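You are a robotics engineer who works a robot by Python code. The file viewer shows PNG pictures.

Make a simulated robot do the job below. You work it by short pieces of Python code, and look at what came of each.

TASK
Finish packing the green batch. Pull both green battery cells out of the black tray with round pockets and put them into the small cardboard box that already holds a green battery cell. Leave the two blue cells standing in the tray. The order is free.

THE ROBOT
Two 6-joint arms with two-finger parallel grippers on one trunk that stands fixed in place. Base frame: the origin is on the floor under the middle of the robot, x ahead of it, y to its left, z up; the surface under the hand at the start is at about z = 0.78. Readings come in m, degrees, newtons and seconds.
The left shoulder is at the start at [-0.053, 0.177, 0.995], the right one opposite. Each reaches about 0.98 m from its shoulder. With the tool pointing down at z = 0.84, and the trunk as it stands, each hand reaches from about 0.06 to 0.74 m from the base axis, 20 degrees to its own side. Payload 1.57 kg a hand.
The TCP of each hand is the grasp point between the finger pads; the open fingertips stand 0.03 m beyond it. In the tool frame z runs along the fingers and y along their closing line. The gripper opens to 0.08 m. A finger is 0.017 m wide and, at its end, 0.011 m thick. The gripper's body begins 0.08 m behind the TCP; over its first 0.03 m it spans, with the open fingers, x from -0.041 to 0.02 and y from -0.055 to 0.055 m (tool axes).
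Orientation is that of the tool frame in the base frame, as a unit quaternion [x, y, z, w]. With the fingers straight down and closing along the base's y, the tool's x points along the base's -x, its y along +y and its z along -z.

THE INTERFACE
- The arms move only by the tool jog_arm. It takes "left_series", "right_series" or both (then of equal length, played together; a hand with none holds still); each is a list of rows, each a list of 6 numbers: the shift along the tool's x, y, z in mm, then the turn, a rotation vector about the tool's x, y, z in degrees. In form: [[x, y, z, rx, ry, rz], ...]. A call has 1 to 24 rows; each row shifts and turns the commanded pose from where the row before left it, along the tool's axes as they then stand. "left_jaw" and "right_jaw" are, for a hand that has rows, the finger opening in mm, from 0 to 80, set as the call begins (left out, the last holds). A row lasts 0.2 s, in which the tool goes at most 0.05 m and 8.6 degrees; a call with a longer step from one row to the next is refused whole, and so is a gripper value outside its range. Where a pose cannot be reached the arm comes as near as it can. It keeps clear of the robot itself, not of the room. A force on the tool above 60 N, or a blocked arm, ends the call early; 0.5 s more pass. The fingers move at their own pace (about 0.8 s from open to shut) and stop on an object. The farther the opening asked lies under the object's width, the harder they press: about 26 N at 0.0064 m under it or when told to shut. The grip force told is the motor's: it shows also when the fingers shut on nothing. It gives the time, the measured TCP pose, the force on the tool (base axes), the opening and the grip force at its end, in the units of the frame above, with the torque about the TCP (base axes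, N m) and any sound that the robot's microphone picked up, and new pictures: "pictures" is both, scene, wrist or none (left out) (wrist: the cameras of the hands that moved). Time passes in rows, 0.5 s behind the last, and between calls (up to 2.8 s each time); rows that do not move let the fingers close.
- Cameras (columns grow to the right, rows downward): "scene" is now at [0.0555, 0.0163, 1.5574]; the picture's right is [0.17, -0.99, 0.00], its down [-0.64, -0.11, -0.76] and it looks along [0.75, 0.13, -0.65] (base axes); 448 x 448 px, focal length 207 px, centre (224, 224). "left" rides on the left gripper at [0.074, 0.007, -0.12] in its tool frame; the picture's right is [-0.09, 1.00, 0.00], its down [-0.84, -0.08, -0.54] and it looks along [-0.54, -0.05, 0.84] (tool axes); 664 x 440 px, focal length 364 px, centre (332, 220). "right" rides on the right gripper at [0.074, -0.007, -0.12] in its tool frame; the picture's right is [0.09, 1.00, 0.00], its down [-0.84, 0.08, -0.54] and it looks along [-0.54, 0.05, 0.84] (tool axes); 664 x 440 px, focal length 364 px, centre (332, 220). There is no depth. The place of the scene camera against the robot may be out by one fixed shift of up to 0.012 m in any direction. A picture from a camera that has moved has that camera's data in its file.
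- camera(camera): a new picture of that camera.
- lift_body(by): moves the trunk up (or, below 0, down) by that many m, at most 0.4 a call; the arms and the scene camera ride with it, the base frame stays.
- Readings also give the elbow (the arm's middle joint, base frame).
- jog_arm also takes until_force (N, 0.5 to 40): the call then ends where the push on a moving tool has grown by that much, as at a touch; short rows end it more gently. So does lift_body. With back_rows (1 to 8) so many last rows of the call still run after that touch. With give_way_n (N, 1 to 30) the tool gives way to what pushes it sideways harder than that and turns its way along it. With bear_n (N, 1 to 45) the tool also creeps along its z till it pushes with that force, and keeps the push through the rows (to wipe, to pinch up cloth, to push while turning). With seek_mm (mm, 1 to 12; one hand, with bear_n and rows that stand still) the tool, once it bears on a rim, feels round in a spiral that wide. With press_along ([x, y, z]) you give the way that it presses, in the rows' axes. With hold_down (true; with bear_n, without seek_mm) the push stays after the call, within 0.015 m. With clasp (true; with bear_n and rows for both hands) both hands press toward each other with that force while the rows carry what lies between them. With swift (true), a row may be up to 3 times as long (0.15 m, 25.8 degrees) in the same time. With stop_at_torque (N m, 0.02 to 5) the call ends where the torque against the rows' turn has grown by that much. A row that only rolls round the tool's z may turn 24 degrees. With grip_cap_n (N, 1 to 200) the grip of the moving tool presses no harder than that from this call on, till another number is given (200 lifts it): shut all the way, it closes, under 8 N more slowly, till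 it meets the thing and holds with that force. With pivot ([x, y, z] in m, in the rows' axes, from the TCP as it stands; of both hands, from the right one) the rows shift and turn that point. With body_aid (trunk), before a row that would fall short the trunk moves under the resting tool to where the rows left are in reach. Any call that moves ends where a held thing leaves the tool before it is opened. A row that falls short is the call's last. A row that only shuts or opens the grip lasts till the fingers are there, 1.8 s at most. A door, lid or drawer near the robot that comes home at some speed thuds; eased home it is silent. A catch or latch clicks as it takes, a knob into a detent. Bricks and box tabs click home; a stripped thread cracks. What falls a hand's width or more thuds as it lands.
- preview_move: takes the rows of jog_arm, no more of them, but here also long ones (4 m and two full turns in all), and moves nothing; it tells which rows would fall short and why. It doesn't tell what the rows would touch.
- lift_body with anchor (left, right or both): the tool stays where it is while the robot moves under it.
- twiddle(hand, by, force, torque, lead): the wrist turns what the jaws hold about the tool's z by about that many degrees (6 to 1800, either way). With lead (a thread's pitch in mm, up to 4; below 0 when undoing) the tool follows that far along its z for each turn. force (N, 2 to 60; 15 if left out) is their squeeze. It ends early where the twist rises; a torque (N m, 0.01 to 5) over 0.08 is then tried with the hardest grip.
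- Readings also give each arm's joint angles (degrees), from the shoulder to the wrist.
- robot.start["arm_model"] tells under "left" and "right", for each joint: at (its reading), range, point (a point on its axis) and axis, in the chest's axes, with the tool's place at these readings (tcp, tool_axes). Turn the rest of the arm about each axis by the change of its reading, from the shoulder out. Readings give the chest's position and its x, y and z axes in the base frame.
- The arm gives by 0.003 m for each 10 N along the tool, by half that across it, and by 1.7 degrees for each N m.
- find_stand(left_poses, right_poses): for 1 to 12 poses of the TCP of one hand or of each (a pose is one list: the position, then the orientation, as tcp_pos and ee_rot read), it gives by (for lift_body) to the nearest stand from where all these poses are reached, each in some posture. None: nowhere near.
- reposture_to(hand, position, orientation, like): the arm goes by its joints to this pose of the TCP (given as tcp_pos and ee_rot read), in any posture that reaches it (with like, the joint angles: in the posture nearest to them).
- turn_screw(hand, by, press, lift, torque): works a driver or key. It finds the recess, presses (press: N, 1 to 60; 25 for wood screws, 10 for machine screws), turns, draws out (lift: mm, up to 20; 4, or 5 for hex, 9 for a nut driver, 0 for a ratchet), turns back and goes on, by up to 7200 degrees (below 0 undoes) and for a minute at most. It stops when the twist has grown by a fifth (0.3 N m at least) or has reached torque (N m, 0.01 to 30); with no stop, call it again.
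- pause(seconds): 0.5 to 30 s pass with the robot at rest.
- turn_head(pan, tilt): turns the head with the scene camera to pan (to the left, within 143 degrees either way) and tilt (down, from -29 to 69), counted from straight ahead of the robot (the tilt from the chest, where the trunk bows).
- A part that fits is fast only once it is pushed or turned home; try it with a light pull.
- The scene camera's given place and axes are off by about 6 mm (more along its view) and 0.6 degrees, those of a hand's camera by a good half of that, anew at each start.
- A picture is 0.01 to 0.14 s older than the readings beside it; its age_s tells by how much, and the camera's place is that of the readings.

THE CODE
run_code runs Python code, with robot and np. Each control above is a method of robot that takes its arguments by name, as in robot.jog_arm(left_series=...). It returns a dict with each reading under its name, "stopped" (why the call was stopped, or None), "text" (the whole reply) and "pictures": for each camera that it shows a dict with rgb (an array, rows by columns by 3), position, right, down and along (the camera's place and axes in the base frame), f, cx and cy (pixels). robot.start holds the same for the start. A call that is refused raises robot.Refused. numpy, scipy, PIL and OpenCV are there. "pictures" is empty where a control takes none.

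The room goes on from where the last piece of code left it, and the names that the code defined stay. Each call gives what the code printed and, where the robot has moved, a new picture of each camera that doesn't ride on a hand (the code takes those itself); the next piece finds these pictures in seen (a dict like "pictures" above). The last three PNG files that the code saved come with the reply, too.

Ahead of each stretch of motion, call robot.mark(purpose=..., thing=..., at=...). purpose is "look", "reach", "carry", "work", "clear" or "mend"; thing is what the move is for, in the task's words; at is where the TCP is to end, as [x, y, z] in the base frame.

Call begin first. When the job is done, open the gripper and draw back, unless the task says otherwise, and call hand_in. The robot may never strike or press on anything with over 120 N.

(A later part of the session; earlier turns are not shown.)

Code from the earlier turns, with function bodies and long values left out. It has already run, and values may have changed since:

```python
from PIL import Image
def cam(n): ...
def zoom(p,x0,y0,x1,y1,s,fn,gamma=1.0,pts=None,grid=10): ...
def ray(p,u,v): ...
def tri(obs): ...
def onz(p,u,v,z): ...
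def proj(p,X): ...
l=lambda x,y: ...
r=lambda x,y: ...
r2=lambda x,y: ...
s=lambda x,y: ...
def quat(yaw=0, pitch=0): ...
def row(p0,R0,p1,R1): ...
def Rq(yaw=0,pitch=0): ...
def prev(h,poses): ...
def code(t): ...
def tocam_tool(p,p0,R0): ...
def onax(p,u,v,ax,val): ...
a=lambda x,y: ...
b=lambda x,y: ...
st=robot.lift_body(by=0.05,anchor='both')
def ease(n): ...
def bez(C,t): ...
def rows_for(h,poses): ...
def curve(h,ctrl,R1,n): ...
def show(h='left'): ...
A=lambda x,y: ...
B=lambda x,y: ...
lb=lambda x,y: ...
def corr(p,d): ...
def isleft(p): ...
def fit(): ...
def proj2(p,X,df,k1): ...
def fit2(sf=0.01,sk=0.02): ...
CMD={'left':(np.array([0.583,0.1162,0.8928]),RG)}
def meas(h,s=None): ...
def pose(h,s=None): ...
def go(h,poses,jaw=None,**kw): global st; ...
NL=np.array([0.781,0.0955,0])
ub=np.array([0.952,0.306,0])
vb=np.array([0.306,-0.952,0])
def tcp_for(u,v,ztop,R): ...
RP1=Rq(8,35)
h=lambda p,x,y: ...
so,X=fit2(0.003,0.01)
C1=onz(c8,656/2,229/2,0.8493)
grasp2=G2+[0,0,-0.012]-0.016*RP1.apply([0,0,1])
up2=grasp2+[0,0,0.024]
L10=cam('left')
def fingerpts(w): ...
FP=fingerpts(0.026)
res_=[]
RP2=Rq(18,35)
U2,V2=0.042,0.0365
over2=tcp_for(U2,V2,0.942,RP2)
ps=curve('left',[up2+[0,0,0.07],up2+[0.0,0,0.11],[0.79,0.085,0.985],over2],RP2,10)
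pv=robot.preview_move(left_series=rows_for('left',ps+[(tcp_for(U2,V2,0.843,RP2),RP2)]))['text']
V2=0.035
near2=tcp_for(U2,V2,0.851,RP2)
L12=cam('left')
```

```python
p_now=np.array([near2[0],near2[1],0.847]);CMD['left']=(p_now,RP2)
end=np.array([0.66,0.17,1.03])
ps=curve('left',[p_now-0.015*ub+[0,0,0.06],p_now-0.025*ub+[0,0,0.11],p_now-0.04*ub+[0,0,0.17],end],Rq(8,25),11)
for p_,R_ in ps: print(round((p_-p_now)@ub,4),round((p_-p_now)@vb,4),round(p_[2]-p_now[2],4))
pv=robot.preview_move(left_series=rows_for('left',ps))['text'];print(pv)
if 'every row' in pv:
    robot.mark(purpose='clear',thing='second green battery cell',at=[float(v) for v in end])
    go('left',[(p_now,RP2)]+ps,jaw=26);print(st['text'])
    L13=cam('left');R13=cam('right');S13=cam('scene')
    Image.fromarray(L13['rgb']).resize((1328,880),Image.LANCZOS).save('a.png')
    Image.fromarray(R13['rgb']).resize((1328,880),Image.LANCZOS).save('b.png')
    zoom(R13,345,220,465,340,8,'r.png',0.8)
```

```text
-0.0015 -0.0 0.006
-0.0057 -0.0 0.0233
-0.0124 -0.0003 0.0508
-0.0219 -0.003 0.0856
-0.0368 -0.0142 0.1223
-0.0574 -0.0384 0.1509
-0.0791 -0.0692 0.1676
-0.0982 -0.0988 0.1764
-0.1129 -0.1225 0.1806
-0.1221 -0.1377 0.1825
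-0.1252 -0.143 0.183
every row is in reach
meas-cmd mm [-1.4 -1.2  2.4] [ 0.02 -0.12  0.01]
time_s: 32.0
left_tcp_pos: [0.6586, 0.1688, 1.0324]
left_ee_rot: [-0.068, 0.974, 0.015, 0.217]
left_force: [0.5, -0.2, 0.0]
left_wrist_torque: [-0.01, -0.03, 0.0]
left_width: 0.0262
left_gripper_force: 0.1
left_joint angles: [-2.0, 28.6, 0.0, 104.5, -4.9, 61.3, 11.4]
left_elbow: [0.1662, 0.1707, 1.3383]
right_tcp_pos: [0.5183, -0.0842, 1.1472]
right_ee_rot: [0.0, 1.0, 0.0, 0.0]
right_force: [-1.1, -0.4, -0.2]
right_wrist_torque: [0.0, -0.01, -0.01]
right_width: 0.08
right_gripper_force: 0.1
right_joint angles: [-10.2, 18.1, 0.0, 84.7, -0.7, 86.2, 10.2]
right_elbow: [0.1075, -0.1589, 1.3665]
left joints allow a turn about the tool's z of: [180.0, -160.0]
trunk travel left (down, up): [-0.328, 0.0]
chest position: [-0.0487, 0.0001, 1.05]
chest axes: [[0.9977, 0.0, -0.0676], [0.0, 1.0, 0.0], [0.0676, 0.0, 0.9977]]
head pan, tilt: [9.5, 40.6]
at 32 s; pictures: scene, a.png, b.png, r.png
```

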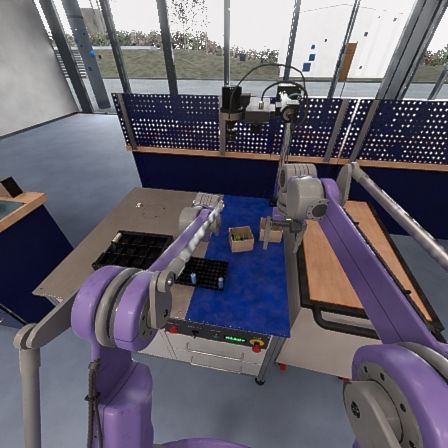

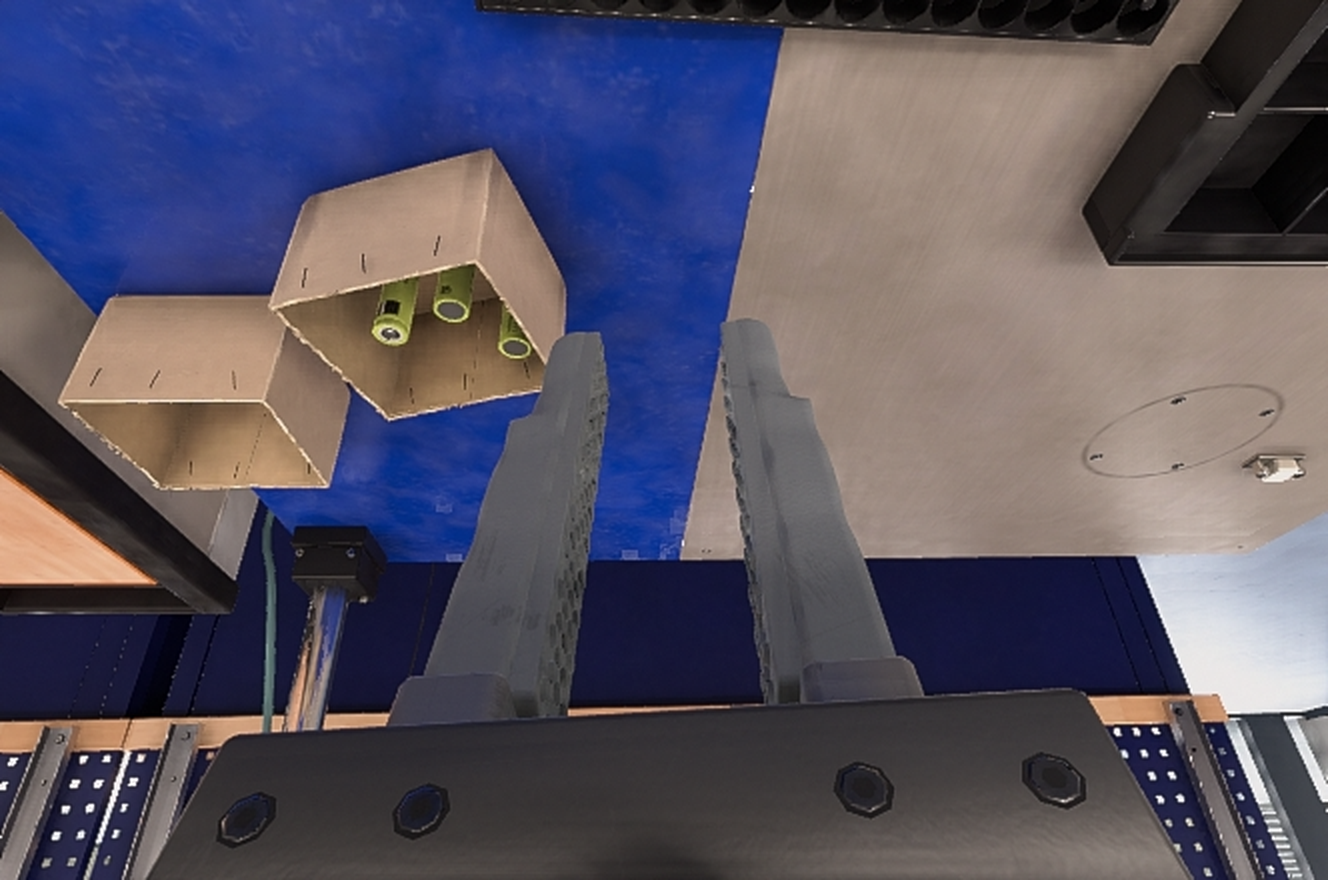

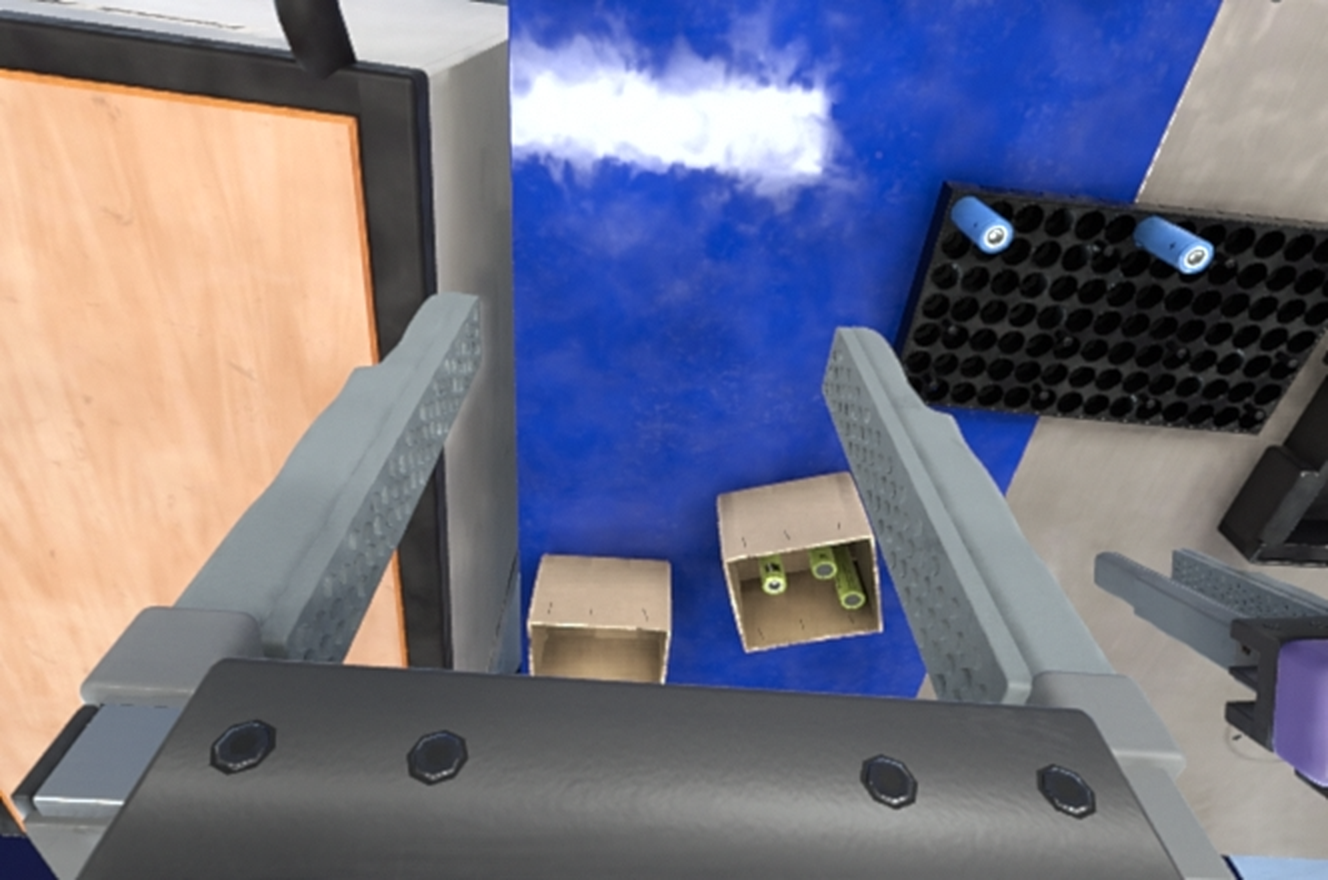

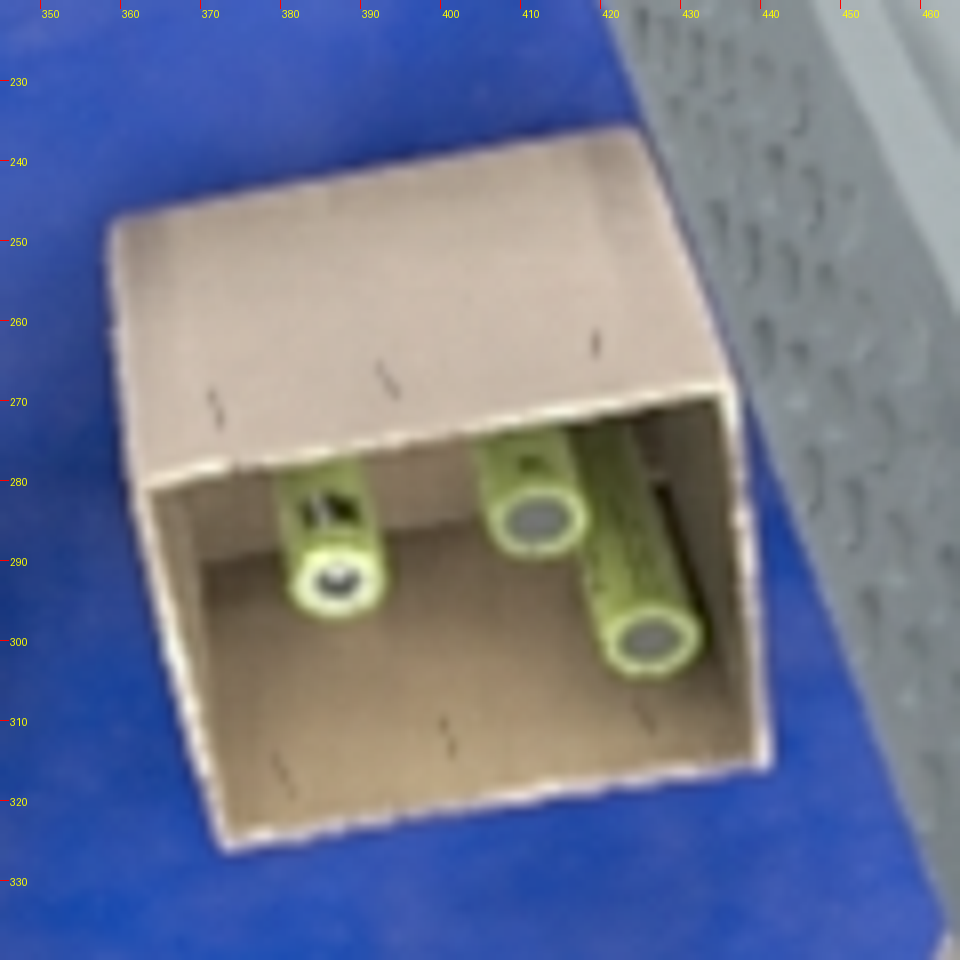

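Request:
hand_in()

```text
Handed in.
```

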